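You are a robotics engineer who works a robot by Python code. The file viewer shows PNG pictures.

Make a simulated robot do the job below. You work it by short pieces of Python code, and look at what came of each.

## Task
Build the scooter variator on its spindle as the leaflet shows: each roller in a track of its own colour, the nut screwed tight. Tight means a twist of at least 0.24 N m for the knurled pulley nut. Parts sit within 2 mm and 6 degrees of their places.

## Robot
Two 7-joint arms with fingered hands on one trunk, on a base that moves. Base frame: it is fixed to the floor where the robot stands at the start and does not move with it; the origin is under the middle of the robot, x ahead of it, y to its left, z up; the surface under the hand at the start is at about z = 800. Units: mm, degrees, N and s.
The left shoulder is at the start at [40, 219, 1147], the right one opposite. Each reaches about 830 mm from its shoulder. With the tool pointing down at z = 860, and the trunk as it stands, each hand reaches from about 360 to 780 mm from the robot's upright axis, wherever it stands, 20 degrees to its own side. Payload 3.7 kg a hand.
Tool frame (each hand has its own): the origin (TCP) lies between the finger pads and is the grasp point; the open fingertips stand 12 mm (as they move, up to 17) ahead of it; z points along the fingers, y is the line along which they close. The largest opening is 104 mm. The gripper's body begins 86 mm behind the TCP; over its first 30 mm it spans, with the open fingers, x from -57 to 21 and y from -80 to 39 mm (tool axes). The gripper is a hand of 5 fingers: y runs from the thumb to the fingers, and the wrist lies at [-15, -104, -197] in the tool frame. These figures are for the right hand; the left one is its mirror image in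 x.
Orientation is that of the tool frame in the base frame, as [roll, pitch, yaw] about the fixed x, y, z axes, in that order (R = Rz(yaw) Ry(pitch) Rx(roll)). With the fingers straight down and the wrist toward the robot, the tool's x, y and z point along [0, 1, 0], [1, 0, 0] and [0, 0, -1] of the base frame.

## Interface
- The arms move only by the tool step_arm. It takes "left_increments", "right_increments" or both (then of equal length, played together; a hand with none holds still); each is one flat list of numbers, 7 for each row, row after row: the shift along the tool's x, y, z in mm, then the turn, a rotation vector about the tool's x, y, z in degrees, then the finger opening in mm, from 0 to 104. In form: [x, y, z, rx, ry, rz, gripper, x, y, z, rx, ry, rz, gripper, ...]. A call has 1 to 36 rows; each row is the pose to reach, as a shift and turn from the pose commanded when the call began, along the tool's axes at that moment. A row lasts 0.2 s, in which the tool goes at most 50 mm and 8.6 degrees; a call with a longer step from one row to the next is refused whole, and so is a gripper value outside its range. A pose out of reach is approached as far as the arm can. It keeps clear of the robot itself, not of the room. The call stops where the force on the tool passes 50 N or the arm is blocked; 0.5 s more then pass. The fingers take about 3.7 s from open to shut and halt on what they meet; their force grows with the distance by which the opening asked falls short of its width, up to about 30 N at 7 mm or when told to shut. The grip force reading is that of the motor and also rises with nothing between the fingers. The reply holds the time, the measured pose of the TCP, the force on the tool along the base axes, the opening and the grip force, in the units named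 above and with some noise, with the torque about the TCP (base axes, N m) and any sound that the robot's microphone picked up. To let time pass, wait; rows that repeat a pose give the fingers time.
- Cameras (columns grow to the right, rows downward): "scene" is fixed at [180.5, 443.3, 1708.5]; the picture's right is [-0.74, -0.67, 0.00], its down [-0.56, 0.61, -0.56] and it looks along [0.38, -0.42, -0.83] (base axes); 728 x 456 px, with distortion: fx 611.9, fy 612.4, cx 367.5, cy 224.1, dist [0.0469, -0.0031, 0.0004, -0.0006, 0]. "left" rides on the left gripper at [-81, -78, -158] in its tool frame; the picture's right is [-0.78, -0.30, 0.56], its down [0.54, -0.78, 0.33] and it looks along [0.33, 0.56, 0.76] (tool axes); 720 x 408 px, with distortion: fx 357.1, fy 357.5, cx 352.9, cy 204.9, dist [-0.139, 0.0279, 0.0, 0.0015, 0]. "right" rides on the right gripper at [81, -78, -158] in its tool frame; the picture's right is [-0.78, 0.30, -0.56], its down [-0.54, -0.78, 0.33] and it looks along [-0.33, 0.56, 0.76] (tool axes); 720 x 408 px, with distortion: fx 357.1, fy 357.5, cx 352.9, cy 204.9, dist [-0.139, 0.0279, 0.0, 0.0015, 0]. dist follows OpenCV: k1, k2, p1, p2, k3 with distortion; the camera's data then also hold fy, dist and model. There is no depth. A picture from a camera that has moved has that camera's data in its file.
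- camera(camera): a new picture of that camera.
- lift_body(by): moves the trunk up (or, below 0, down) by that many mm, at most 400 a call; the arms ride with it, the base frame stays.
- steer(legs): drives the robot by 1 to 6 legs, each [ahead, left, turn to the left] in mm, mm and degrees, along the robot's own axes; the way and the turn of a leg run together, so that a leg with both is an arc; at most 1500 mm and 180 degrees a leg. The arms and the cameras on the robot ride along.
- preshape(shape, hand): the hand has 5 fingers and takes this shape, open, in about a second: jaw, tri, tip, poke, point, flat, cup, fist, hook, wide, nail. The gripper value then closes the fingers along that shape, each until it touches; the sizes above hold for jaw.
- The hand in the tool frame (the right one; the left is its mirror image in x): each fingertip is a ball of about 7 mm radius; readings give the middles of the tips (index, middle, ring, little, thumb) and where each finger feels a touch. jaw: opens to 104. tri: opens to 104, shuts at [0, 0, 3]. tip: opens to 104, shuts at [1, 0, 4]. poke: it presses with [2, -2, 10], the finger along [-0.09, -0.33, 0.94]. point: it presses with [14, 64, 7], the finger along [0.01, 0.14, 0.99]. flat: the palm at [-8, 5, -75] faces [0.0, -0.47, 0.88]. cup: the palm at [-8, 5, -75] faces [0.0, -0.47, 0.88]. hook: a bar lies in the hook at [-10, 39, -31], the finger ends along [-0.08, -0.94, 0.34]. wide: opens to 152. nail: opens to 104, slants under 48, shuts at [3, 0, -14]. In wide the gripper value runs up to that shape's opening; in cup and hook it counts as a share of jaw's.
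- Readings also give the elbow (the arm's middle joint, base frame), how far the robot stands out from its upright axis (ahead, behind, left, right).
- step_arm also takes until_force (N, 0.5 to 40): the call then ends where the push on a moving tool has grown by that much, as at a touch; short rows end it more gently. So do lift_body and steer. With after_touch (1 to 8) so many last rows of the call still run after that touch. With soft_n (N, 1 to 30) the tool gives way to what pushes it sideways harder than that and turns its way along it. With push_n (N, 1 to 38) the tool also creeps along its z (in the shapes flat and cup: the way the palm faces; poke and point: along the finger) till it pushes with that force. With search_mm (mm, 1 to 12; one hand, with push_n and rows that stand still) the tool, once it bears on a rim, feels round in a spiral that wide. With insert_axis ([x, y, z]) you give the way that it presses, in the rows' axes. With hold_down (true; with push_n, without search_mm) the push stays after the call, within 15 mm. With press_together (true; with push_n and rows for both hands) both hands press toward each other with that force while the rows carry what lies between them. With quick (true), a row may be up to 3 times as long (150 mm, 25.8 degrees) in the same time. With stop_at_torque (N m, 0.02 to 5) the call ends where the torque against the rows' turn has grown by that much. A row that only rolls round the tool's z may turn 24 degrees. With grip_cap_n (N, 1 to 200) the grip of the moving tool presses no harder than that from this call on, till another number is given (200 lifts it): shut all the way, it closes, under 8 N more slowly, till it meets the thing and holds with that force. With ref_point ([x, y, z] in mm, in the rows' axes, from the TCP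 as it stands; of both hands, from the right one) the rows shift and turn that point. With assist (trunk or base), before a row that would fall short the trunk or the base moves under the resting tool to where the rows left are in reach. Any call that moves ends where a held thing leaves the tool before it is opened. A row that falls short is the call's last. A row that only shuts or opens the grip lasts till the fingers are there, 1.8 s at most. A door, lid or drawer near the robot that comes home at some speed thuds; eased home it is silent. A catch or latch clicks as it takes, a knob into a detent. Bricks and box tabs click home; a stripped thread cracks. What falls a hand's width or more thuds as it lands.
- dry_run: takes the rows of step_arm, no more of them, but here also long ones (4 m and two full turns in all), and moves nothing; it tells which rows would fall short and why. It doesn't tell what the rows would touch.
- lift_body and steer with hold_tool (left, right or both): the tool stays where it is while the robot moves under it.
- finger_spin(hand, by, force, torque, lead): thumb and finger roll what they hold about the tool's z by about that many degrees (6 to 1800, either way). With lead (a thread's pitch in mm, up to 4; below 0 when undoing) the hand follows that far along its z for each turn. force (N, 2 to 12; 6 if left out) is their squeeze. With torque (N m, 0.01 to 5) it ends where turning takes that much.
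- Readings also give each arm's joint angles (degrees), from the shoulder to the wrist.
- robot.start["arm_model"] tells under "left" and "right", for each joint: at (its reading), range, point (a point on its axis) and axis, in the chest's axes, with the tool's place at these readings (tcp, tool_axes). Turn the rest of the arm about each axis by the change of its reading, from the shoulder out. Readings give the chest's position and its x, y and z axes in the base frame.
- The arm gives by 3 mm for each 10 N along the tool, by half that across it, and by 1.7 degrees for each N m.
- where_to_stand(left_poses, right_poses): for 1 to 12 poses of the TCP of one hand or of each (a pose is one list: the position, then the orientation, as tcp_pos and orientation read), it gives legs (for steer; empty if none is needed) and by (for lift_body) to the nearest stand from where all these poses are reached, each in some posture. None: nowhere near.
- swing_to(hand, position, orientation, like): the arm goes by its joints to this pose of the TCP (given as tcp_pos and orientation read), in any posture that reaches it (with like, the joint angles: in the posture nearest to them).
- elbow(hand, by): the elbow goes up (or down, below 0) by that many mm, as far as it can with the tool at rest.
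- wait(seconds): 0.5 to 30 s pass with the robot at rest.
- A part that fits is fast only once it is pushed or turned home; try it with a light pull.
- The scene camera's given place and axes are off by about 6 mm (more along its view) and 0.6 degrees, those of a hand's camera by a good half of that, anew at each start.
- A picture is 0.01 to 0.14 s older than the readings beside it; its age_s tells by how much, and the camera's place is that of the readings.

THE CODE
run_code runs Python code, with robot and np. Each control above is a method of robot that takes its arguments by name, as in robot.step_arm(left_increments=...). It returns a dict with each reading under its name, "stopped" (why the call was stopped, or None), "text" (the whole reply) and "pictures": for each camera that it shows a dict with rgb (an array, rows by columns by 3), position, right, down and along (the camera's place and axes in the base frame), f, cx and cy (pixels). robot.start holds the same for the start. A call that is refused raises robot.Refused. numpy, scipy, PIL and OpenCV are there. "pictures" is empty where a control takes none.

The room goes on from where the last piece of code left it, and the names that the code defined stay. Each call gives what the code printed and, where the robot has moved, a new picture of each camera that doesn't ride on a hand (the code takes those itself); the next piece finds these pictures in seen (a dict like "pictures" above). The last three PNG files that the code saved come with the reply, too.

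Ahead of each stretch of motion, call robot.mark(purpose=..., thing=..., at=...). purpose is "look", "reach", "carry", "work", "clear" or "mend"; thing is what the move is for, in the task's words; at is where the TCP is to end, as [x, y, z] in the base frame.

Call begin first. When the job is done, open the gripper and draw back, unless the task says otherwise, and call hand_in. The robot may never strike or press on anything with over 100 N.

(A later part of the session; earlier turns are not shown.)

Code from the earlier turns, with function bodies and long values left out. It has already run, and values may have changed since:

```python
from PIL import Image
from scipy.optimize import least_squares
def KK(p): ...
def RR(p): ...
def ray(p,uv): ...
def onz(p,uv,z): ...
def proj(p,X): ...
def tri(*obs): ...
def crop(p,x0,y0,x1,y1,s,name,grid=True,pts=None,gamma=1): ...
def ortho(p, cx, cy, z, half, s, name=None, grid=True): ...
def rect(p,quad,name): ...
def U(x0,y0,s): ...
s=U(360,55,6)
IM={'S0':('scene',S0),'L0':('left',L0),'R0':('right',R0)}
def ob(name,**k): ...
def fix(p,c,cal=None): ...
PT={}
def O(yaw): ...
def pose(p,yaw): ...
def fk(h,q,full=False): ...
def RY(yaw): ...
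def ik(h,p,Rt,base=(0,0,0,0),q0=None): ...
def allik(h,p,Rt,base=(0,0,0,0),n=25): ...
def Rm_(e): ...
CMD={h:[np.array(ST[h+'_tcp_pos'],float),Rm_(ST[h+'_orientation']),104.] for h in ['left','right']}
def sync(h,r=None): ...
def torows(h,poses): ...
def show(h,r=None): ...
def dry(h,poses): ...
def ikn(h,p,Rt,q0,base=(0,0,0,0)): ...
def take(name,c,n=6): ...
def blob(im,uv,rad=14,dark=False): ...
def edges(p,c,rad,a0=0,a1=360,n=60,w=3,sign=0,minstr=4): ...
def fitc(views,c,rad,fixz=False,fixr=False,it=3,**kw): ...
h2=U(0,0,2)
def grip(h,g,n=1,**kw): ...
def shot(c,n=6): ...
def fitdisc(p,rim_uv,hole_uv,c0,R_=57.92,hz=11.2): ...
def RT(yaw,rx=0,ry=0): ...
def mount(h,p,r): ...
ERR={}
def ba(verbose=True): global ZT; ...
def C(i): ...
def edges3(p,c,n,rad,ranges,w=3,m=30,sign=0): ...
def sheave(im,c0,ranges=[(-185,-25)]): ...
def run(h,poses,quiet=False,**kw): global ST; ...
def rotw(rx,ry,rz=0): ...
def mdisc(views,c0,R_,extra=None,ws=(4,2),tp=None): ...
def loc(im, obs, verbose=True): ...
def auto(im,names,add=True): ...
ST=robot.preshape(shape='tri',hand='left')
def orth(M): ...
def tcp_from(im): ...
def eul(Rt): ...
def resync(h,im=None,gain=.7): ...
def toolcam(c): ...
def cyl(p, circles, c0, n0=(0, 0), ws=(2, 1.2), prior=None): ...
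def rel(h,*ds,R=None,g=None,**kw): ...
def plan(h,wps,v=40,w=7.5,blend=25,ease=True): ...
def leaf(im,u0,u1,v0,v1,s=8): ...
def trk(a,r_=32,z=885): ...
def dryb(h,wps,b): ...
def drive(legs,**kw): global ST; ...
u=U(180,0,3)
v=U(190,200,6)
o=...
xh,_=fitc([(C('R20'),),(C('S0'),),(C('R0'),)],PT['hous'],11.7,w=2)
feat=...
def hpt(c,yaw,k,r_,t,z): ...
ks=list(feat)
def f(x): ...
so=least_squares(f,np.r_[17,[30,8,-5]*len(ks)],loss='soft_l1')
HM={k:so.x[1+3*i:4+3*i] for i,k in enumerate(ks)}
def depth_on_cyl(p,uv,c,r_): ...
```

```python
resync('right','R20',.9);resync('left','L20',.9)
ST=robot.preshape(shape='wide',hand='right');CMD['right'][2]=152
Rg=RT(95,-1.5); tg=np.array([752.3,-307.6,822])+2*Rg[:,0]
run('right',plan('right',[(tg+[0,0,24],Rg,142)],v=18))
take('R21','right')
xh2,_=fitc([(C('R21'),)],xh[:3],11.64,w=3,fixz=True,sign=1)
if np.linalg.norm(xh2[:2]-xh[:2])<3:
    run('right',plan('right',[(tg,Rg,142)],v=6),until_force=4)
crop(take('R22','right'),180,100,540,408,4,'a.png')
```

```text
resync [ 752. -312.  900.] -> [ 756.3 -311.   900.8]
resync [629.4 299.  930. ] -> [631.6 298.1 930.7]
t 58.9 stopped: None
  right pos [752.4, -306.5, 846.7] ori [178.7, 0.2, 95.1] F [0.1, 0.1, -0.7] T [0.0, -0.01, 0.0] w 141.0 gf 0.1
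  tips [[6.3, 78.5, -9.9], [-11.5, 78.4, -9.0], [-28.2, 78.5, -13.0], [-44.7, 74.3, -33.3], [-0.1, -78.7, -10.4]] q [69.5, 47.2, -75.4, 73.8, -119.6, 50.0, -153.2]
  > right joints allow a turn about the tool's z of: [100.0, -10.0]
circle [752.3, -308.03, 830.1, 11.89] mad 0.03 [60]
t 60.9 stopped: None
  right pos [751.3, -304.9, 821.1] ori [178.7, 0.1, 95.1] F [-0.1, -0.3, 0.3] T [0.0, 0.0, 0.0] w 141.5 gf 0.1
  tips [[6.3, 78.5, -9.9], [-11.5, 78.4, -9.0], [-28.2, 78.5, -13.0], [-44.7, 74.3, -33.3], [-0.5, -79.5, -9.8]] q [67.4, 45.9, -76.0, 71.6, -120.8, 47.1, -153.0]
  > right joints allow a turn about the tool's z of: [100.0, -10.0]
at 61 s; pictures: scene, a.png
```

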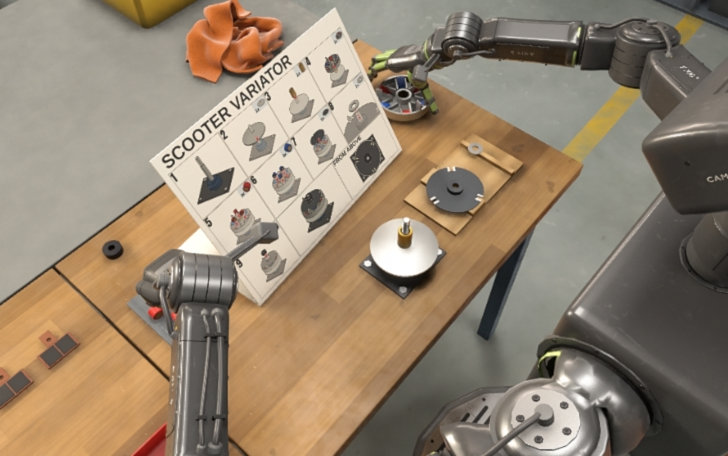

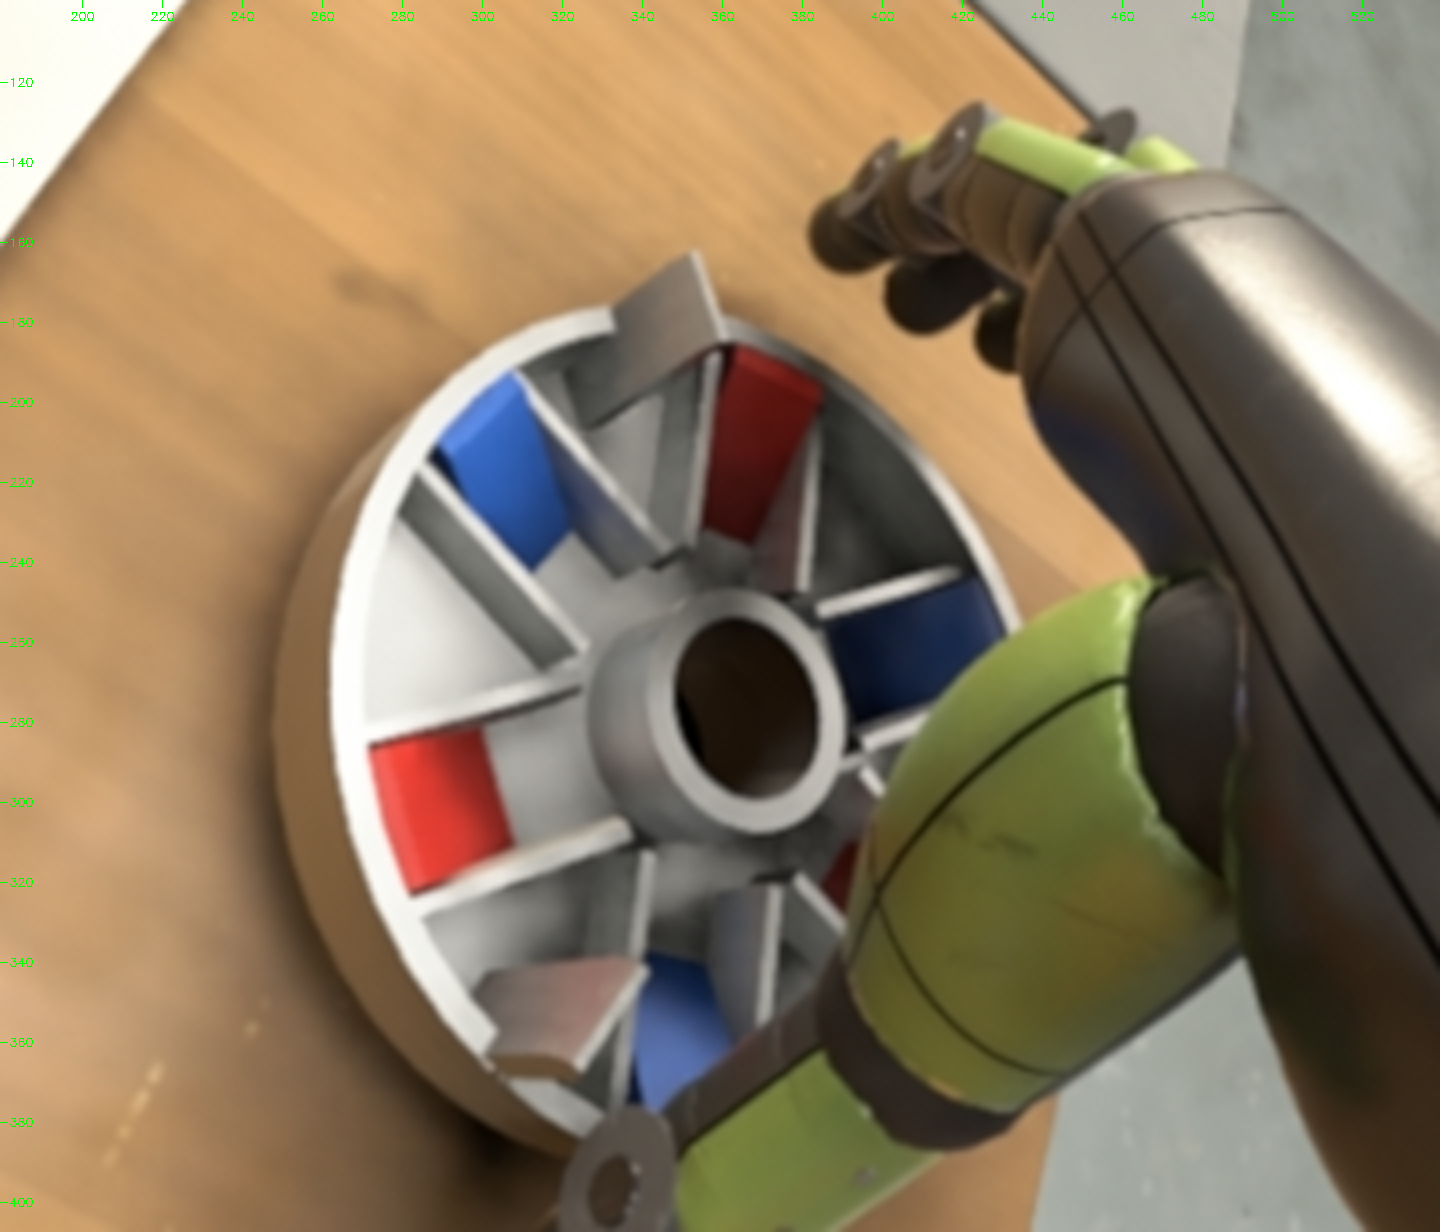

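```python
grip('right',0,2,grip_cap_n=22)
crop(take('R23','right'),180,100,540,408,4,'a.png')
```

```text
t 63.2 stopped: None
  right pos [751.6, -306.2, 823.2] ori [178.6, 0.0, 95.1] F [-2.2, -0.1, 5.8] T [0.04, 0.21, 0.04] w 107.1 gf 22.3
  tips [[6.1, 60.7, 2.3], [-11.2, 58.5, 4.4], [-28.2, 54.5, 0.7], [-43.0, 53.7, -16.9], [0.5, -62.8, 0.3]] q [67.4, 45.9, -75.9, 71.5, -120.3, 47.2, -153.4]
  > left_mean force: [-0.07, 0.06, -0.1]
  > right_mean force: [-0.36, -0.11, 1.59]
  > right_touch: [[6.1, 53.9, -4.8], [-11.1, 53.4, 4.3], [-24.9, 49.6, -0.4], -, [1.3, -57.0, -7.6]]
  > right joints allow a turn about the tool's z of: [100.0, -10.0]
at 63 s; pictures: scene, a.png
```

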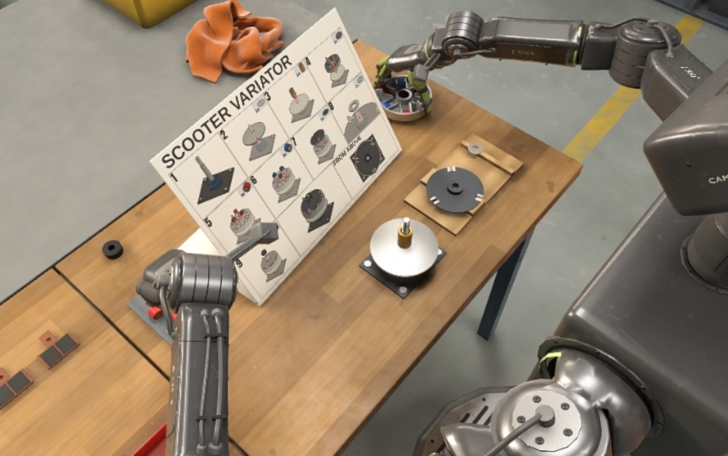

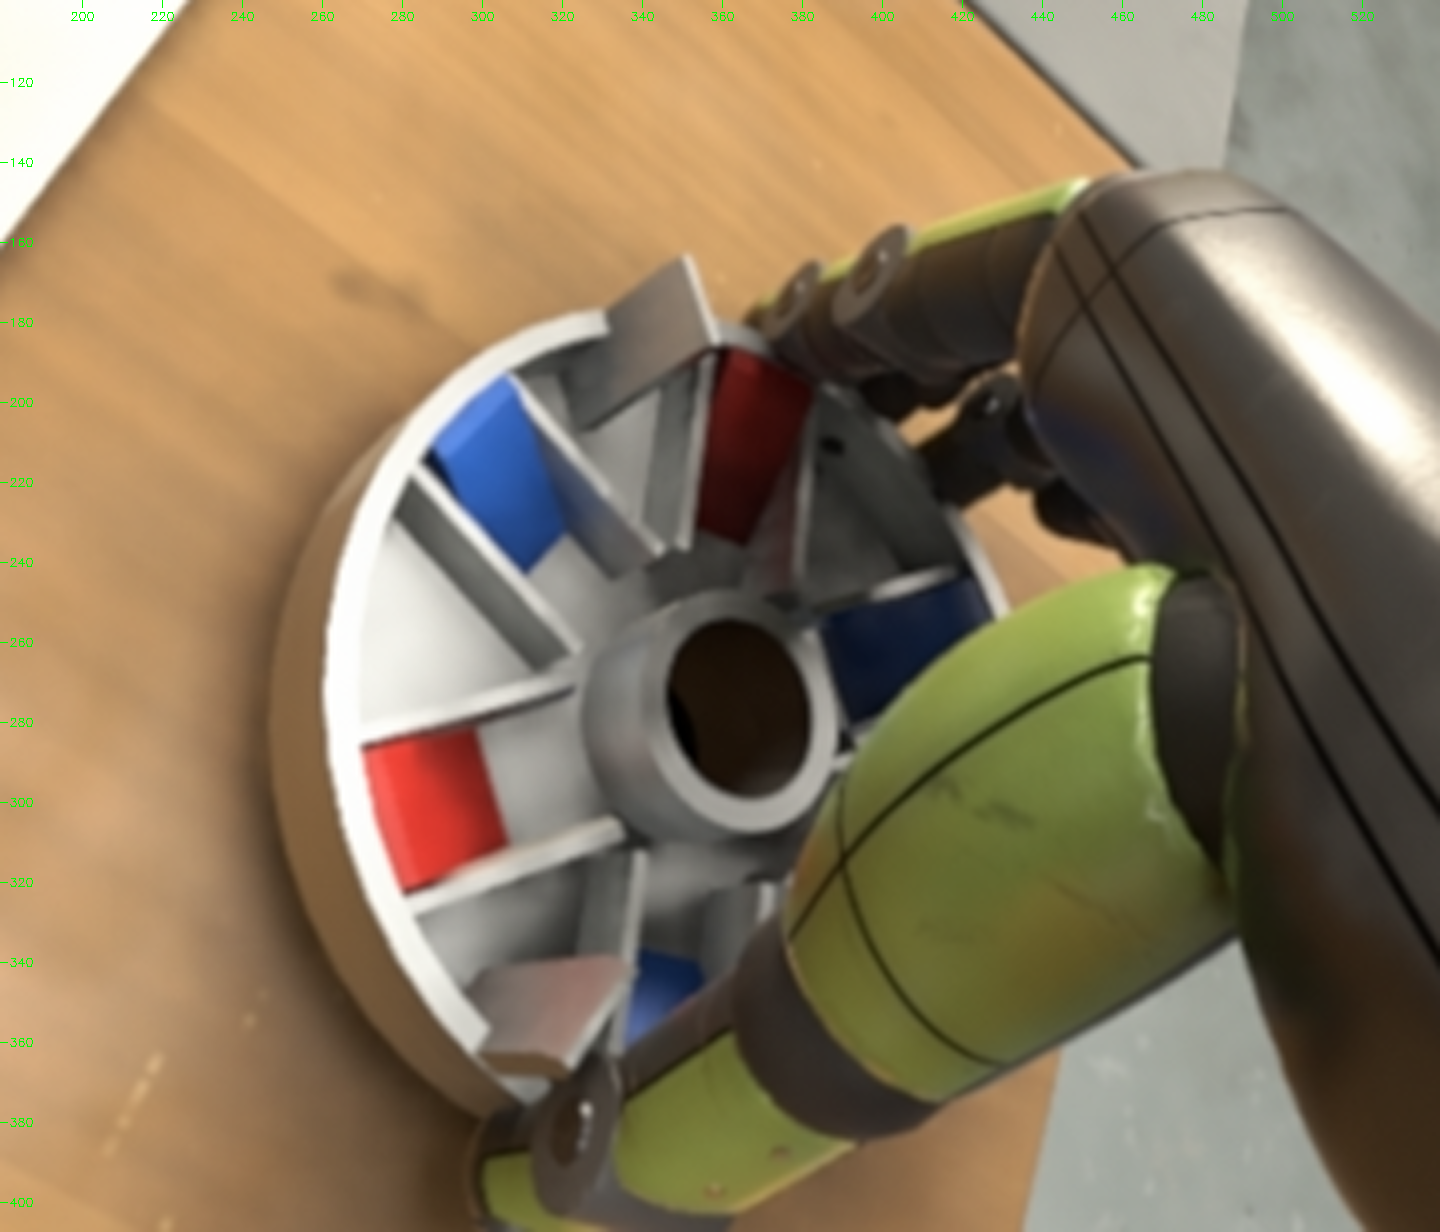

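```python
robot.mark(purpose='carry',thing='roller housing',at=[507,-15,878])
b0=blob('R23',(364,276),28,True)
run('right',rel('right',[0,0,18],v=7))
take('R24','right');b1=blob('R24',(364,276),28,True);print(b0,b1)
crop(IM['R24'][1],180,100,540,408,4,'a.png')
```

```text
t 64.8 stopped: None
  right pos [752.4, -305.7, 838.6] ori [178.4, -0.1, 95.2] F [-0.2, 0.4, -2.7] T [0.07, 0.0, 0.04] w 97.4 gf 22.2
  tips [[5.7, 50.1, 4.8], [-10.8, 61.0, 3.5], [-28.2, 57.4, -0.9], [-43.0, 53.7, -16.9], [-0.1, -58.8, 0.6]] q [68.8, 46.8, -75.4, 73.2, -119.8, 48.9, -153.2]
  > right_touch: [[4.7, 55.4, 9.9], [-10.9, 56.9, 4.2], [-26.0, 52.3, 0.6], -, [-1.2, -54.1, -1.3]]
  > right joints allow a turn about the tool's z of: [100.0, -10.0]
[367.9 272.6] [358.4 273.9]
at 65 s; pictures: scene, a.png
```

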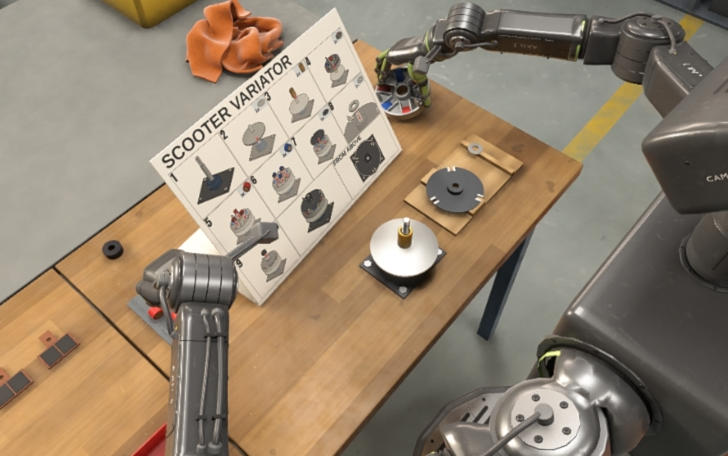

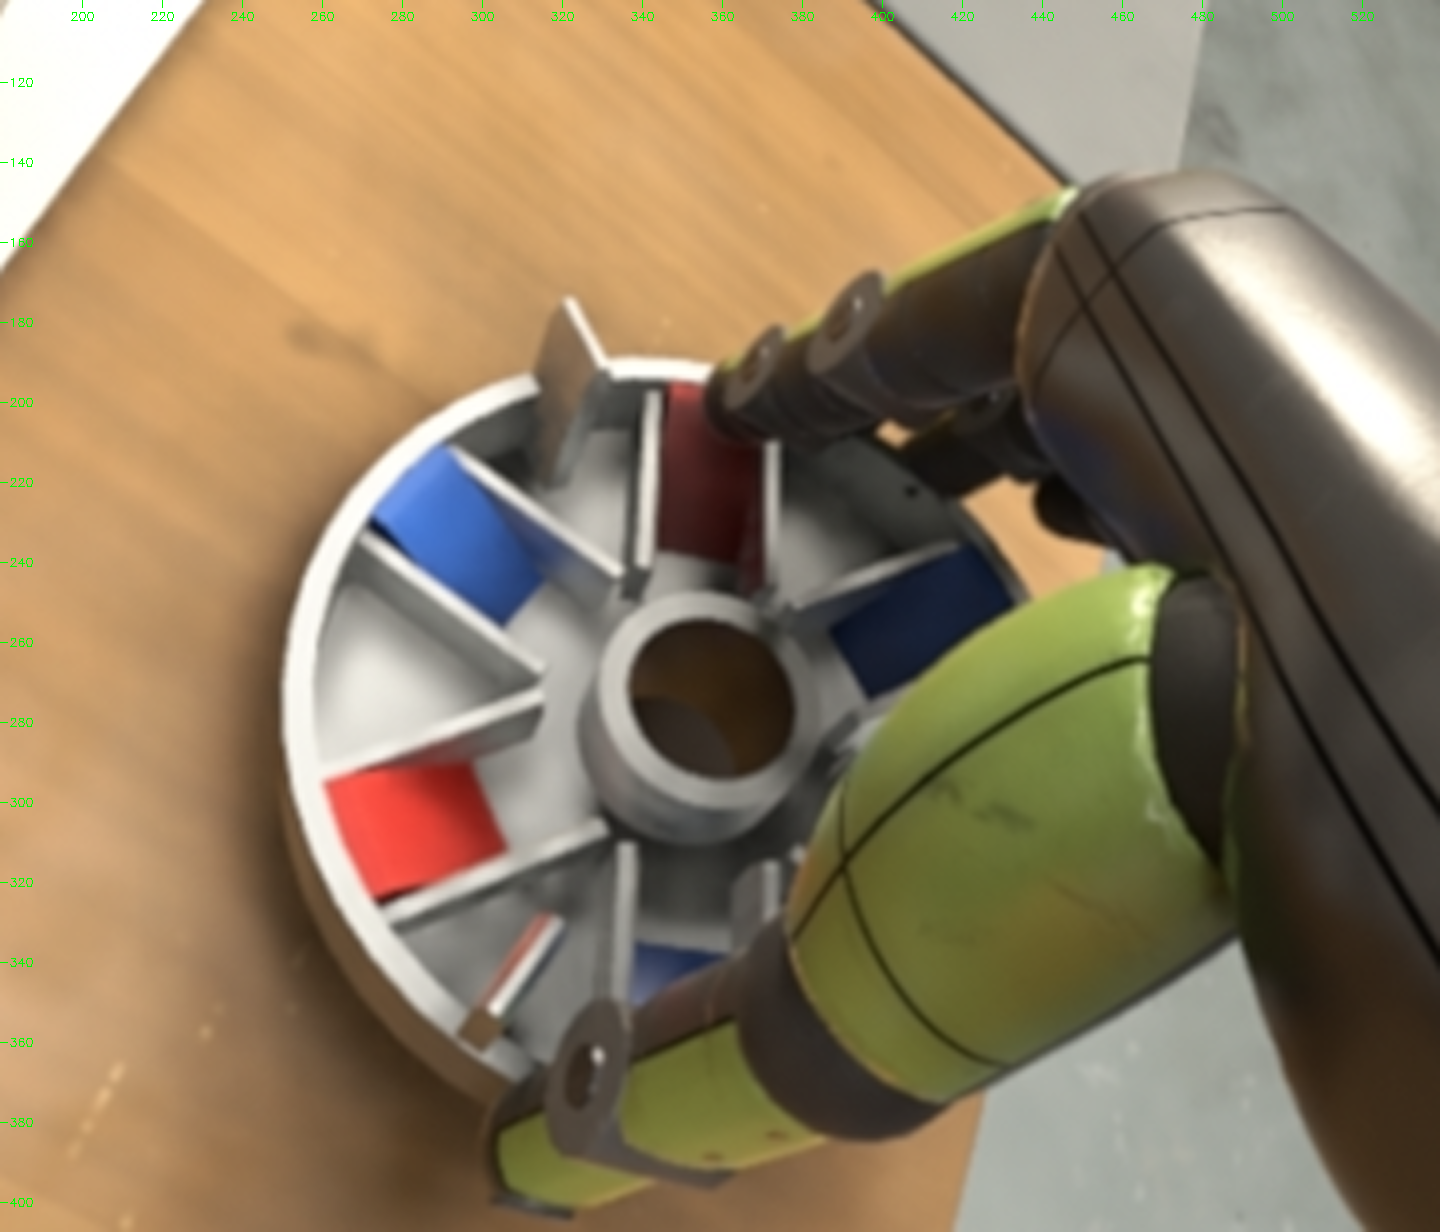

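```python
robot.mark(purpose='mend',thing='roller housing',at=[752,-306,830])
run('right',rel('right',[0,0,-12],v=2.5,ease=False),until_force=3.5)
crop(take('R25','right'),180,100,540,408,3,'a.png')
```

```text
t 65.9 stopped: stopped in row 3 (right hand): the force on the tool changed by as much as was asked; the commanded pose now lies on the row's line, as far along as the tool got
  right pos [751.5, -304.8, 838.4] ori [178.4, -0.2, 95.2] F [-0.5, 0.0, -0.7] T [0.08, 0.01, 0.02] w 97.0 gf 21.4
  tips [[5.8, 50.6, 4.7], [-10.3, 61.6, 4.0], [-28.2, 57.4, -0.9], [-43.0, 53.7, -16.9], [-0.1, -58.0, 2.3]] q [68.7, 46.8, -75.4, 73.1, -119.7, 48.7, -153.2]
  > right_touch: [[4.1, 56.8, 8.4], [-11.4, 57.5, 3.5], [-26.1, 54.1, 0.7], -, [-0.6, -52.8, -2.1]]
  > right joints allow a turn about the tool's z of: [100.0, -10.0]
  > stopped in row 3 (right hand): the force on the tool changed by as much as was asked; the commanded pose now lies on the row's line, as far along as the tool got
at 66 s; pictures: scene, a.png
```

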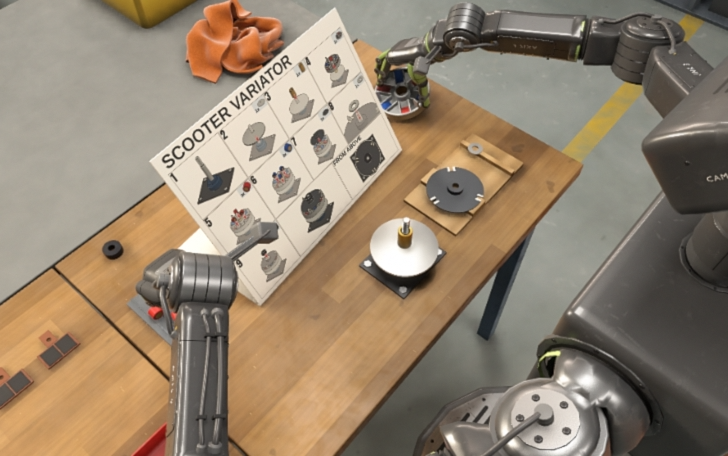

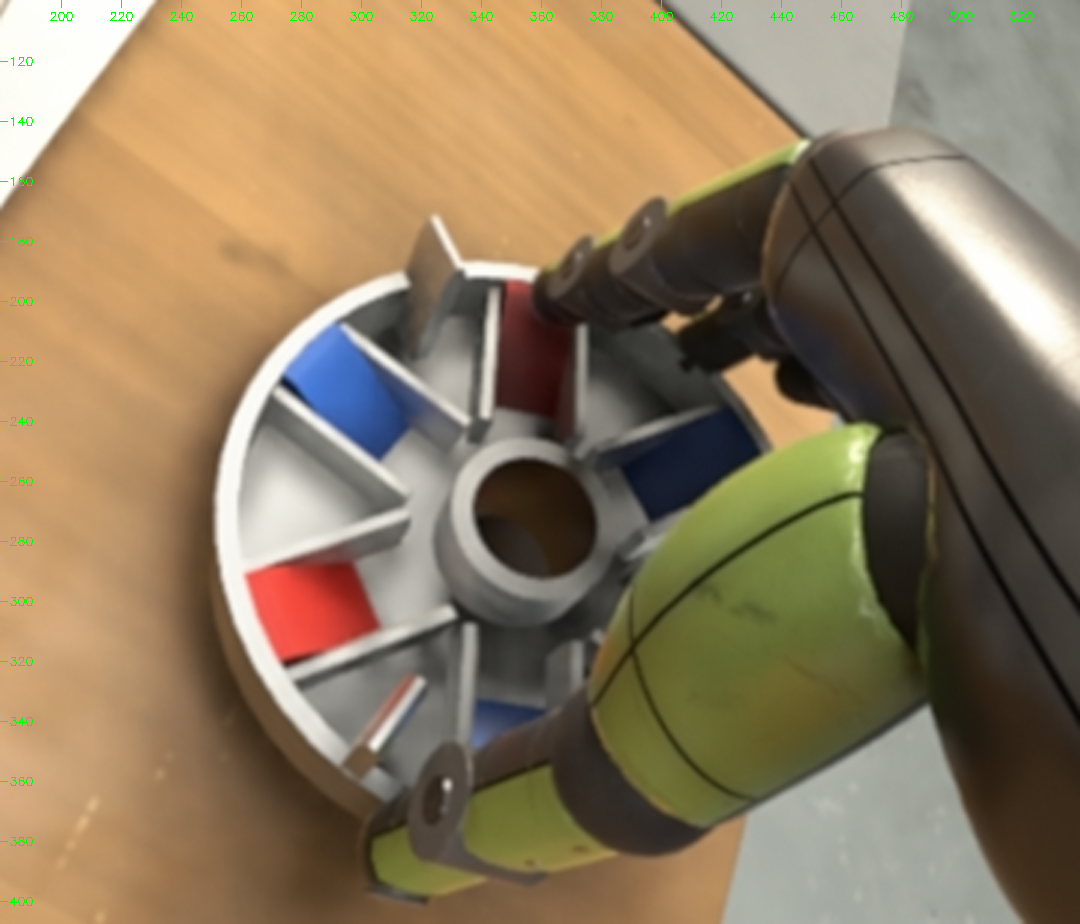

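```python
p=CMD['right'][0].copy();Rr=CMD['right'][1]
run('right',[(p+[0,0,-1],Rr,104),(p+[0,0,-2],Rr,112),(p+[0,0,-2],Rr,120),(p+[0,0,0],Rr,128),(p+[0,0,8],Rr,130),(p+[0,0,22],Rr,130),(p+[0,0,34],Rr,130),(p+[0,0,38],Rr,130)])
ST=robot.preshape(shape='tip',hand='right');CMD['right'][2]=104;show('right')
crop(take('R26','right'),190,170,420,390,6,'a.png')
```

```text
t 69.3 stopped: None
  right pos [752.7, -304.5, 875.9] ori [178.4, -0.1, 95.2] F [-0.1, -0.5, 0.0] T [0.0, 0.01, -0.02] w 129.3 gf 0.0
  tips [[5.1, 70.1, -5.0], [-11.6, 71.2, -4.2], [-26.6, 73.1, -8.0], [-43.0, 67.3, -28.2], [0.2, -71.6, -6.1]] q [72.3, 47.8, -74.5, 75.3, -118.0, 53.3, -153.7]
  > right joints allow a turn about the tool's z of: [110.0, -10.0]
t 70.2 stopped: None
  right pos [752.5, -304.4, 875.5] ori [178.4, 0.0, 95.2] F [0.7, 0.4, 0.0] T [0.03, 0.0, 0.0] w 103.0 gf 0.1
  tips [[0.4, 57.7, 3.8], [-8.7, -2.7, -45.0], [-24.5, -7.2, -49.5], [-36.8, -9.6, -57.0], [0.4, -60.7, 1.3]] q [72.2, 47.8, -74.5, 75.4, -118.1, 53.3, -153.6]
at 70 s; pictures: scene, a.png
```

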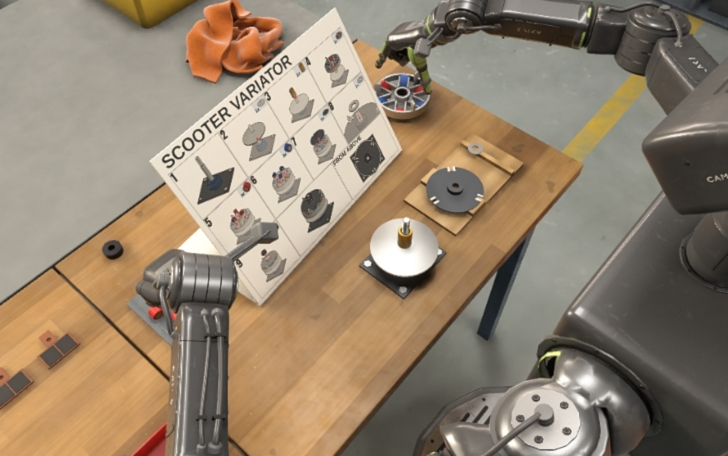

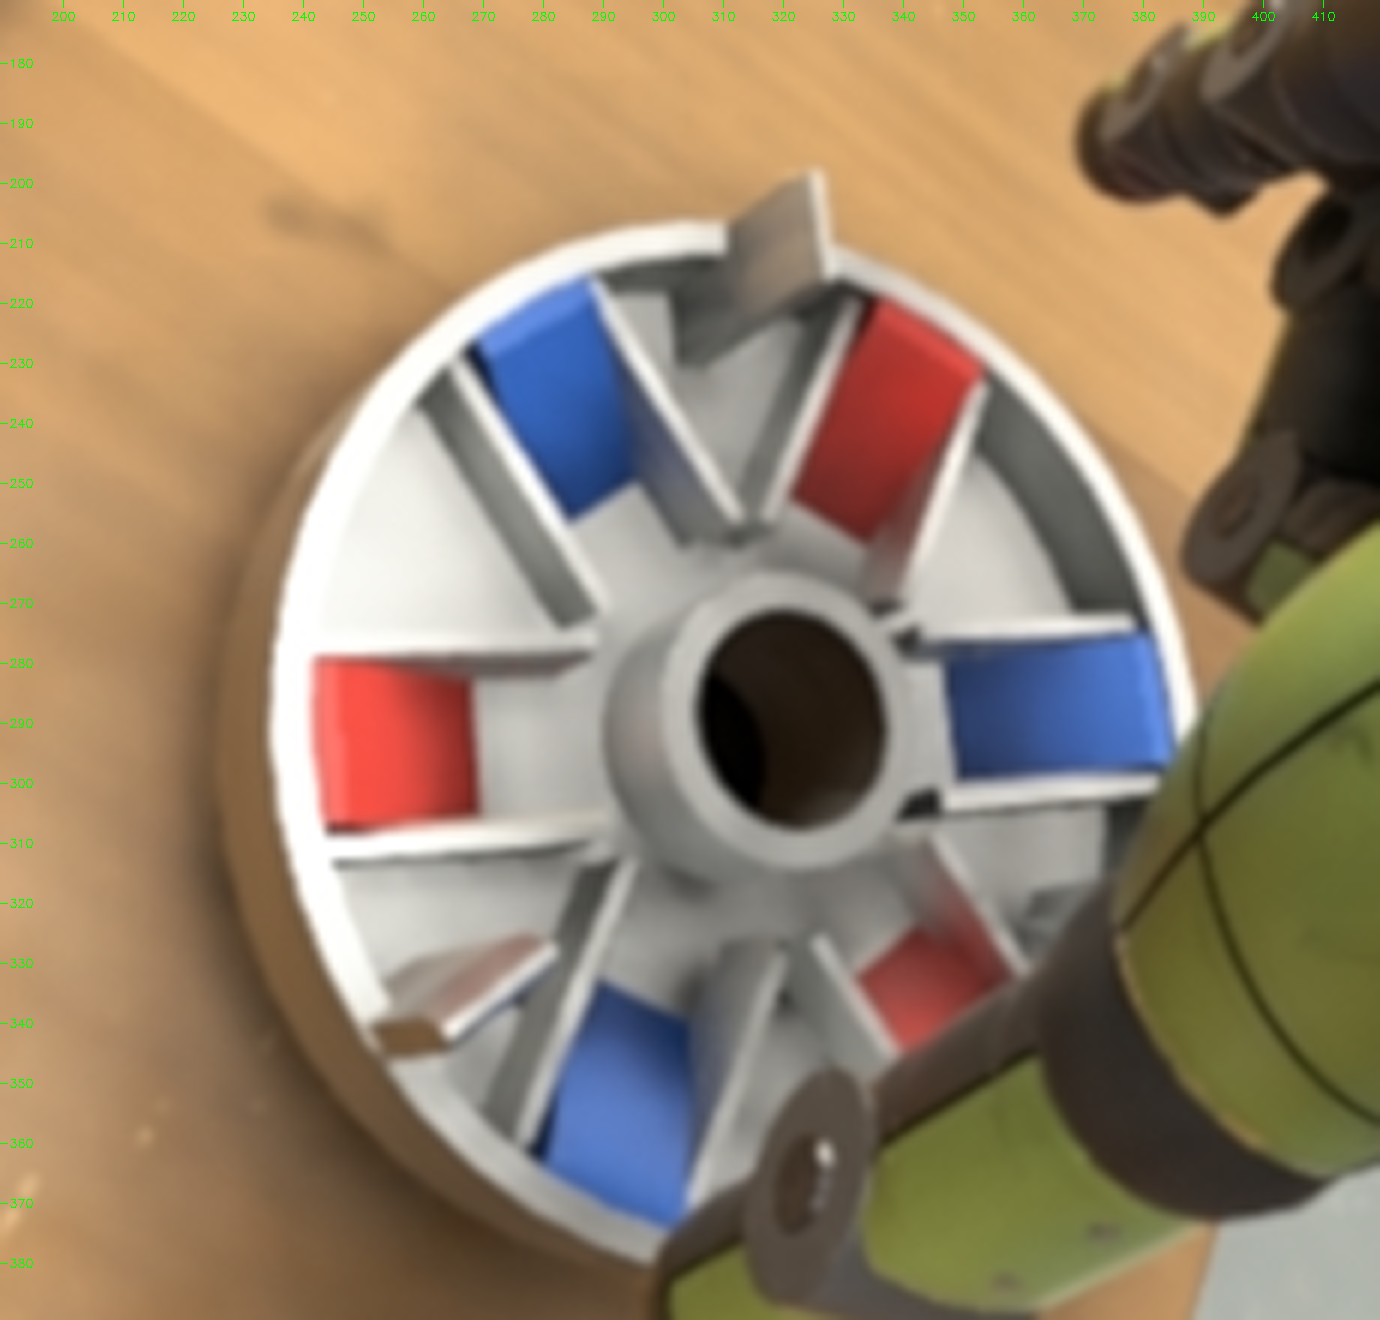

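```python
v=U(190,170,6)
def hfit(im,fe,c0,y0,fixz=True,tilt=False):
    p=C(im)
    def f(x):
        out=[];Rt=rotw(x[4],x[5])
        for k,j,sg,uv in fe:
            r_,t,z=HM[k] if k in HM else (0,0,0); out+=list(proj(p,x[:3]+Rt@hpt([0,0,0],x[3],j,r_,sg*t,z))-uv)
        return np.r_[out,(x[2]-c0[2])*(100 if fixz else .01),x[4:]*(.01 if tilt else 100)]
    so=least_squares(f,np.r_[c0,y0,0,0],loss='soft_l1');print('housing',np.round(so.x,2).tolist(),'res %.2f'%np.abs(so.fun).mean());return so.x
fe=[('c',0,0,v(792,718)),('wall_in',0,1,v(768,517)),('wall_in',1,-1,v(738,520)),('wall_in',1,1,v(606,610)),('wall_in',3,-1,v(630,862)),('wall_in',3,1,v(780,957)),('wall_in',4,-1,v(818,940)),('wall_in',5,-1,v(942,798)),('wall_in',5,1,v(922,630)),('wall_out',5,1,v(1130,622)),('wall_out',0,1,v(853,302)),('fin_out',.5,0,v(815,172)),('fin_out',2.5,0,v(450,1033)),('fin_in',2.5,0,v(555,950)),('ramp1',2,-1,v(313,657)),('ramp1',2,1,v(325,833))]
xh3=hfit('R26',fe,xh[:3],3)
xc,_=fitc([(C('R26'),)],xh3[:3],11.7,w=2,fixz=True,sign=1)
take('S26','scene');xc2,_=fitc([(C('S26'),)],xh3[:3],11.7,w=2,fixz=True,sign=1)
print(tcp_from('R26')[0],CMD['right'][0])
tc=toolcam('right')
tips=np.array([[0.4,58.3,3.5],[0.3,-59.8,1.6]])
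def ring(p,c,r_):
    d=c-p['position'];d/=np.linalg.norm(d);e1=np.cross(d,[0,0,1]);e1/=np.linalg.norm(e1);e2=np.cross(d,e1)
    return proj(p,[c+r_*(np.cos(a)*e1+np.sin(a)*e2) for a in np.arange(0,6.28,.2)])
a1=crop(IM['R26'][1],350,160,410,220,12,None,pts=ring(tc,tips[0],7));a2=crop(IM['R26'][1],285,348,345,408,12,None,pts=ring(tc,tips[1],7))
Image.fromarray(np.hstack([a1,a2])).save('a.png')
tl=toolcam('left')
a1=crop(IM['L20'][1],320,190,380,250,12,None,pts=np.r_[ring(tl,np.array([-8.6,31.1,3.6]),7),ring(tl,np.array([9,31.1,3.7]),7)]);a2=crop(IM['L20'][1],350,290,410,350,12,None,pts=ring(tl,np.array([0.2,-31.4,3.]),7))
Image.fromarray(np.hstack([a1,a2])).save('b.png')
```

```text
housing [757.15, -311.18, 830.1, 5.2, 0.0, -0.0] res 0.30
circle [757.27, -311.3, 830.1, 11.91] mad 0.05 [60]
circle [757.49, -310.7, 830.1, 11.48] mad 0.04 [60]
[ 751.3 -305.7  877.8] [ 752.1 -305.6  876.6]
at 70 s; pictures: a.png, b.png
```

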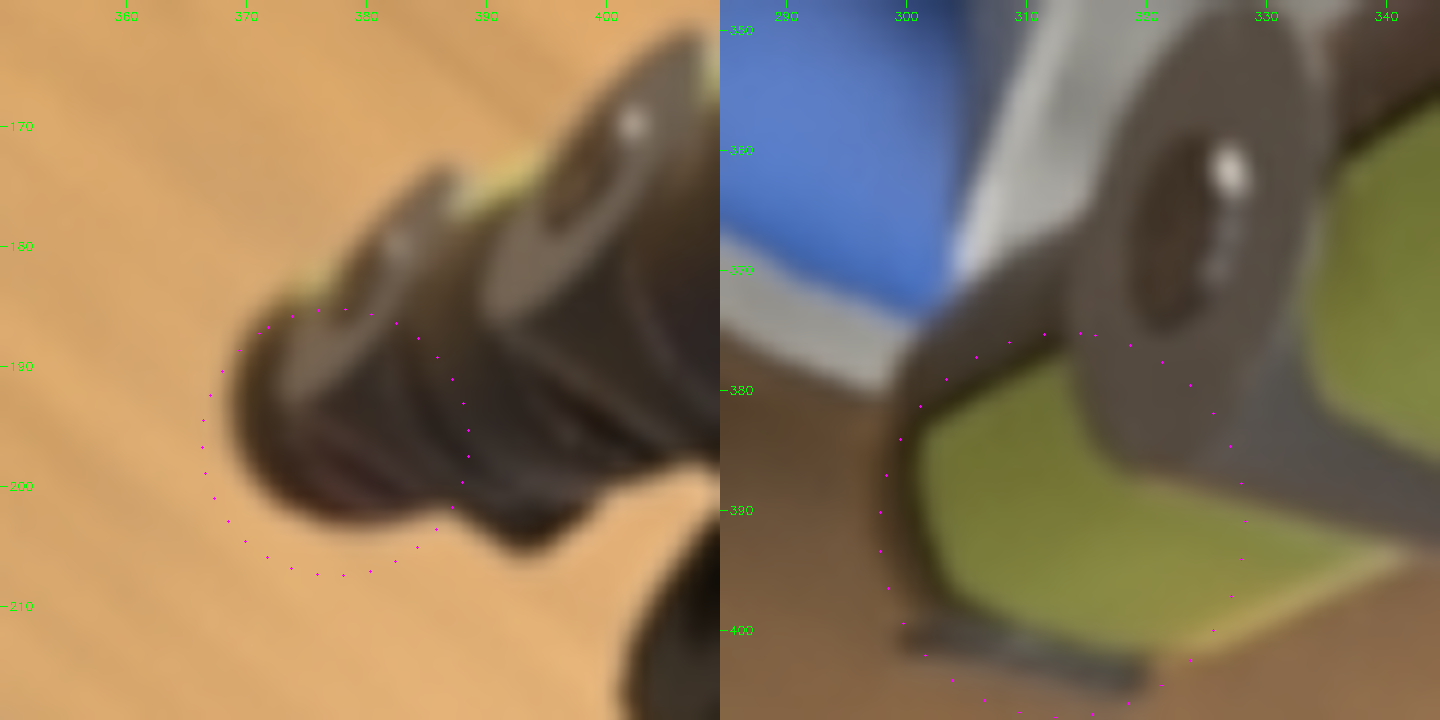

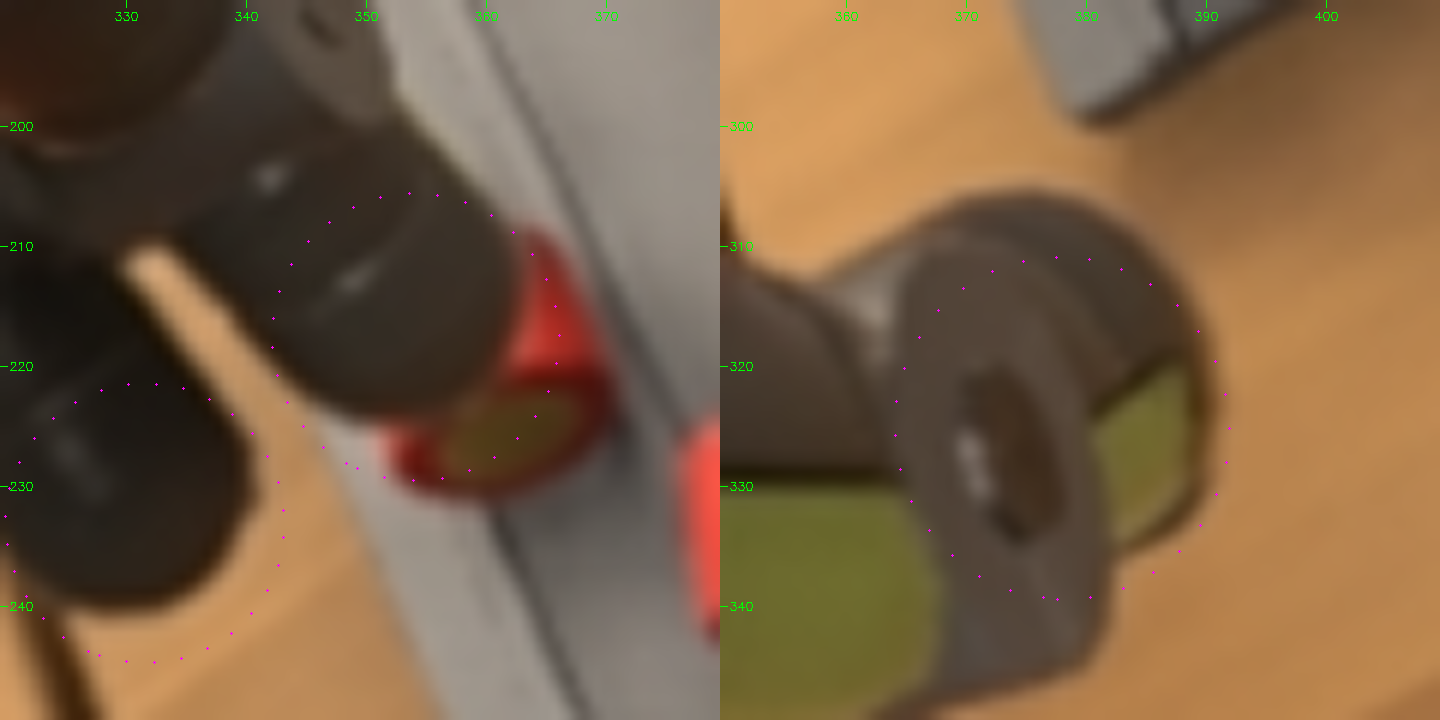

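```python
Rg=RY(95.2);tg=np.array([757.3,-311.1,828.3])-1.5*Rg[:,1]-0.4*Rg[:,0]
robot.mark(purpose='reach',thing='roller housing',at=[float(q) for q in tg.round()])
run('right',plan('right',[(tg+[0,0,16],Rg,44)],v=3.6))
take('R27','right');xc,_=fitc([(C('R27'),)],xh3[:3],11.8,w=2.5,fixz=True,sign=1);pt,Rt=tcp_from('R27');print('hub in tool',Rt.T@(xc[:3]-pt))
crop(IM['R27'][1],220,150,470,390,5,'a.png')
```

```text
t 73.3 stopped: None
  right pos [754.6, -311.9, 843.2] ori [179.7, 0.0, 95.5] F [0.0, 0.2, -0.4] T [0.02, -0.01, 0.02] w 43.4 gf 0.0
  tips [[0.3, 27.5, 3.5], [-8.0, -4.1, -47.0], [-25.3, -7.4, -55.3], [-36.7, -9.2, -61.1], [0.2, -29.9, 2.7]] q [69.9, 46.1, -75.2, 70.6, -117.0, 50.2, -156.8]
  > right joints allow a turn about the tool's z of: [100.0, 0.0]
circle [758.09, -310.23, 830.1, 11.88] mad 0.05 [60]
hub in tool [ 1.4  3.  14.7]
at 73 s; pictures: scene, a.png
```

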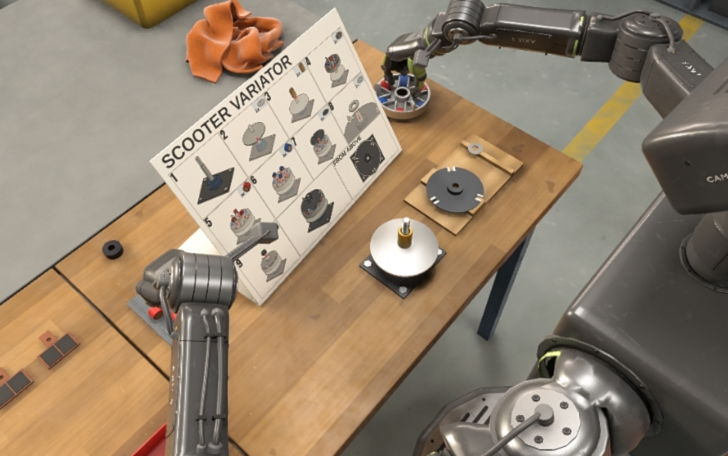

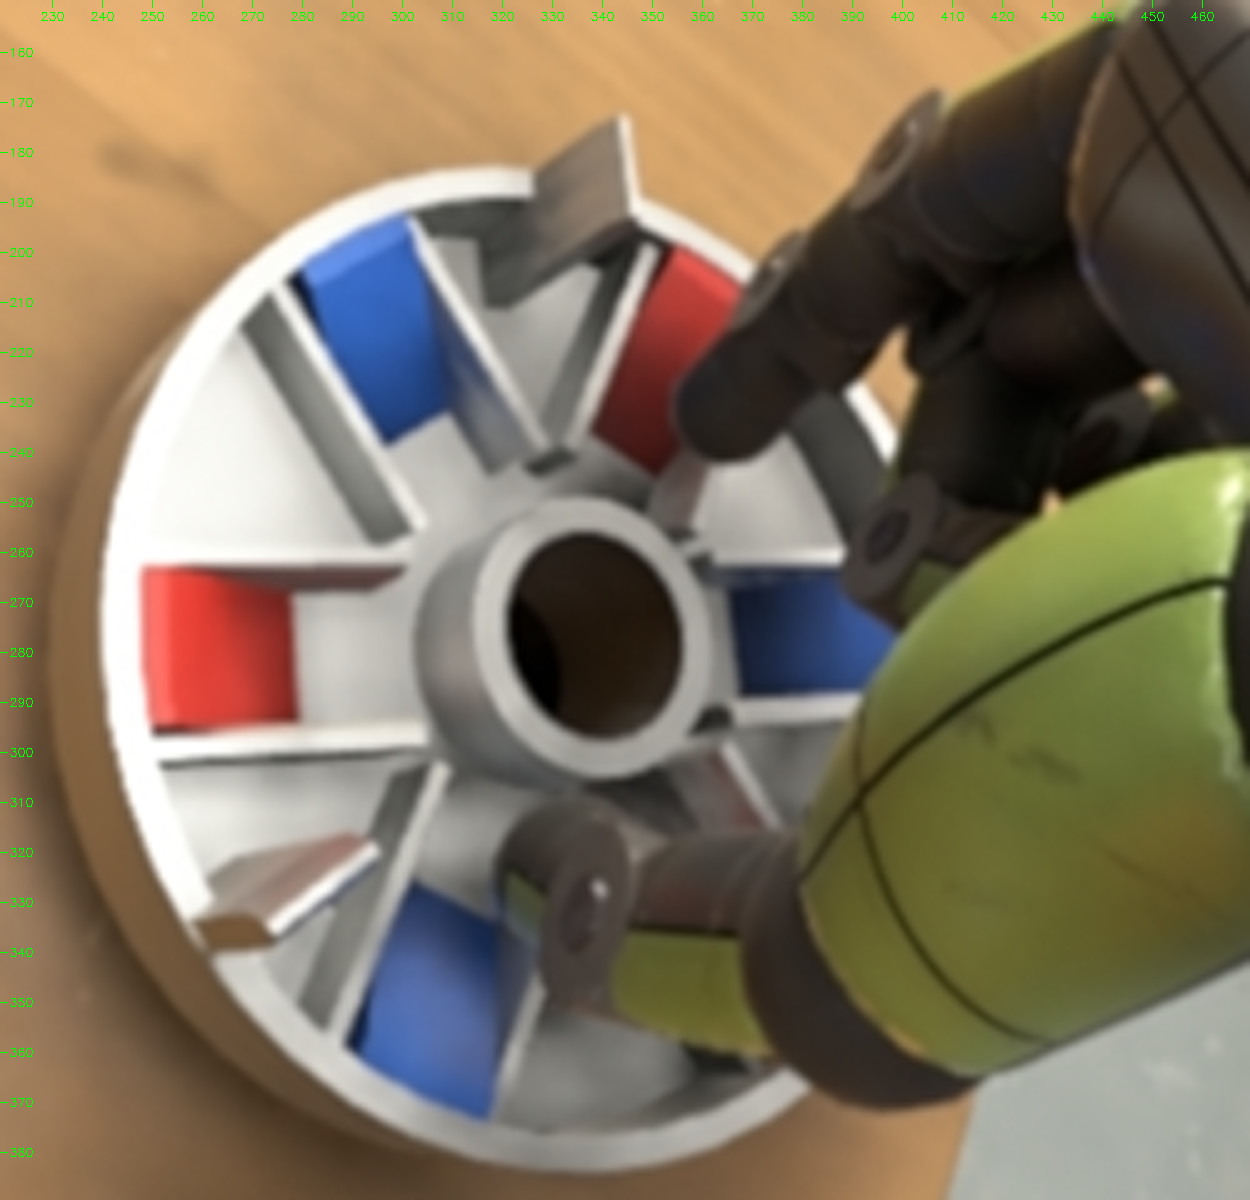

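```python
d=0.9*Rg[:,0]+1.0*Rg[:,1]
run('right',rel('right',d+[0,0,-4],d+[0,0,-15.7],v=4,blend=0,ease=False),until_force=3)
if not ST['stopped']: grip('right',0,2,grip_cap_n=20)
take('R28','right');xc,_=fitc([(C('R28'),-180,0),(C('R28'),0,180)],xh3[:3],11.8,w=2.5,fixz=True,sign=1);pt,Rt=tcp_from('R28');print('hub in tool',Rt.T@(xc[:3]-pt))
crop(IM['R28'][1],220,150,470,390,5,'a.png')
```

```text
t 74.6 stopped: None
  right pos [757.6, -310.4, 828.8] ori [179.7, 0.0, 95.5] F [0.0, -0.7, 0.4] T [0.03, 0.02, -0.02] w 42.4 gf 0.1
  tips [[-0.2, 29.5, 3.7], [-8.0, -4.1, -47.0], [-25.3, -7.4, -55.3], [-36.4, -7.9, -61.5], [0.3, -30.7, 3.1]] q [68.7, 45.1, -75.5, 68.9, -117.5, 48.4, -156.9]
  > right joints allow a turn about the tool's z of: [100.0, 0.0]
t 76.3 stopped: None
  right pos [757.3, -310.8, 828.6] ori [179.7, 0.0, 95.5] F [-0.1, 0.1, -0.7] T [-0.01, 0.02, 0.0] w 24.6 gf 20.2
  tips [[-0.7, 18.6, 3.4], [-9.6, -3.7, -54.4], [-25.3, -7.1, -61.6], [-36.1, -8.0, -67.4], [0.1, -21.6, 2.7]] q [68.7, 45.1, -75.5, 68.9, -117.5, 48.4, -156.9]
  > left_mean force: [-0.03, 0.06, 0.27]
  > right_mean force: [-0.17, -0.15, 0.09]
  > right_touch: [[0.0, 14.7, 4.5], -, -, -, [1.0, -17.4, 2.5]]
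  > right joints allow a turn about the tool's z of: [100.0, 0.0]
circle [757.89, -309.63, 830.1, 11.81] mad 0.04 [60, 60]
hub in tool [ 0.7  0.8 -1.9]
at 76 s; pictures: scene, a.png
```

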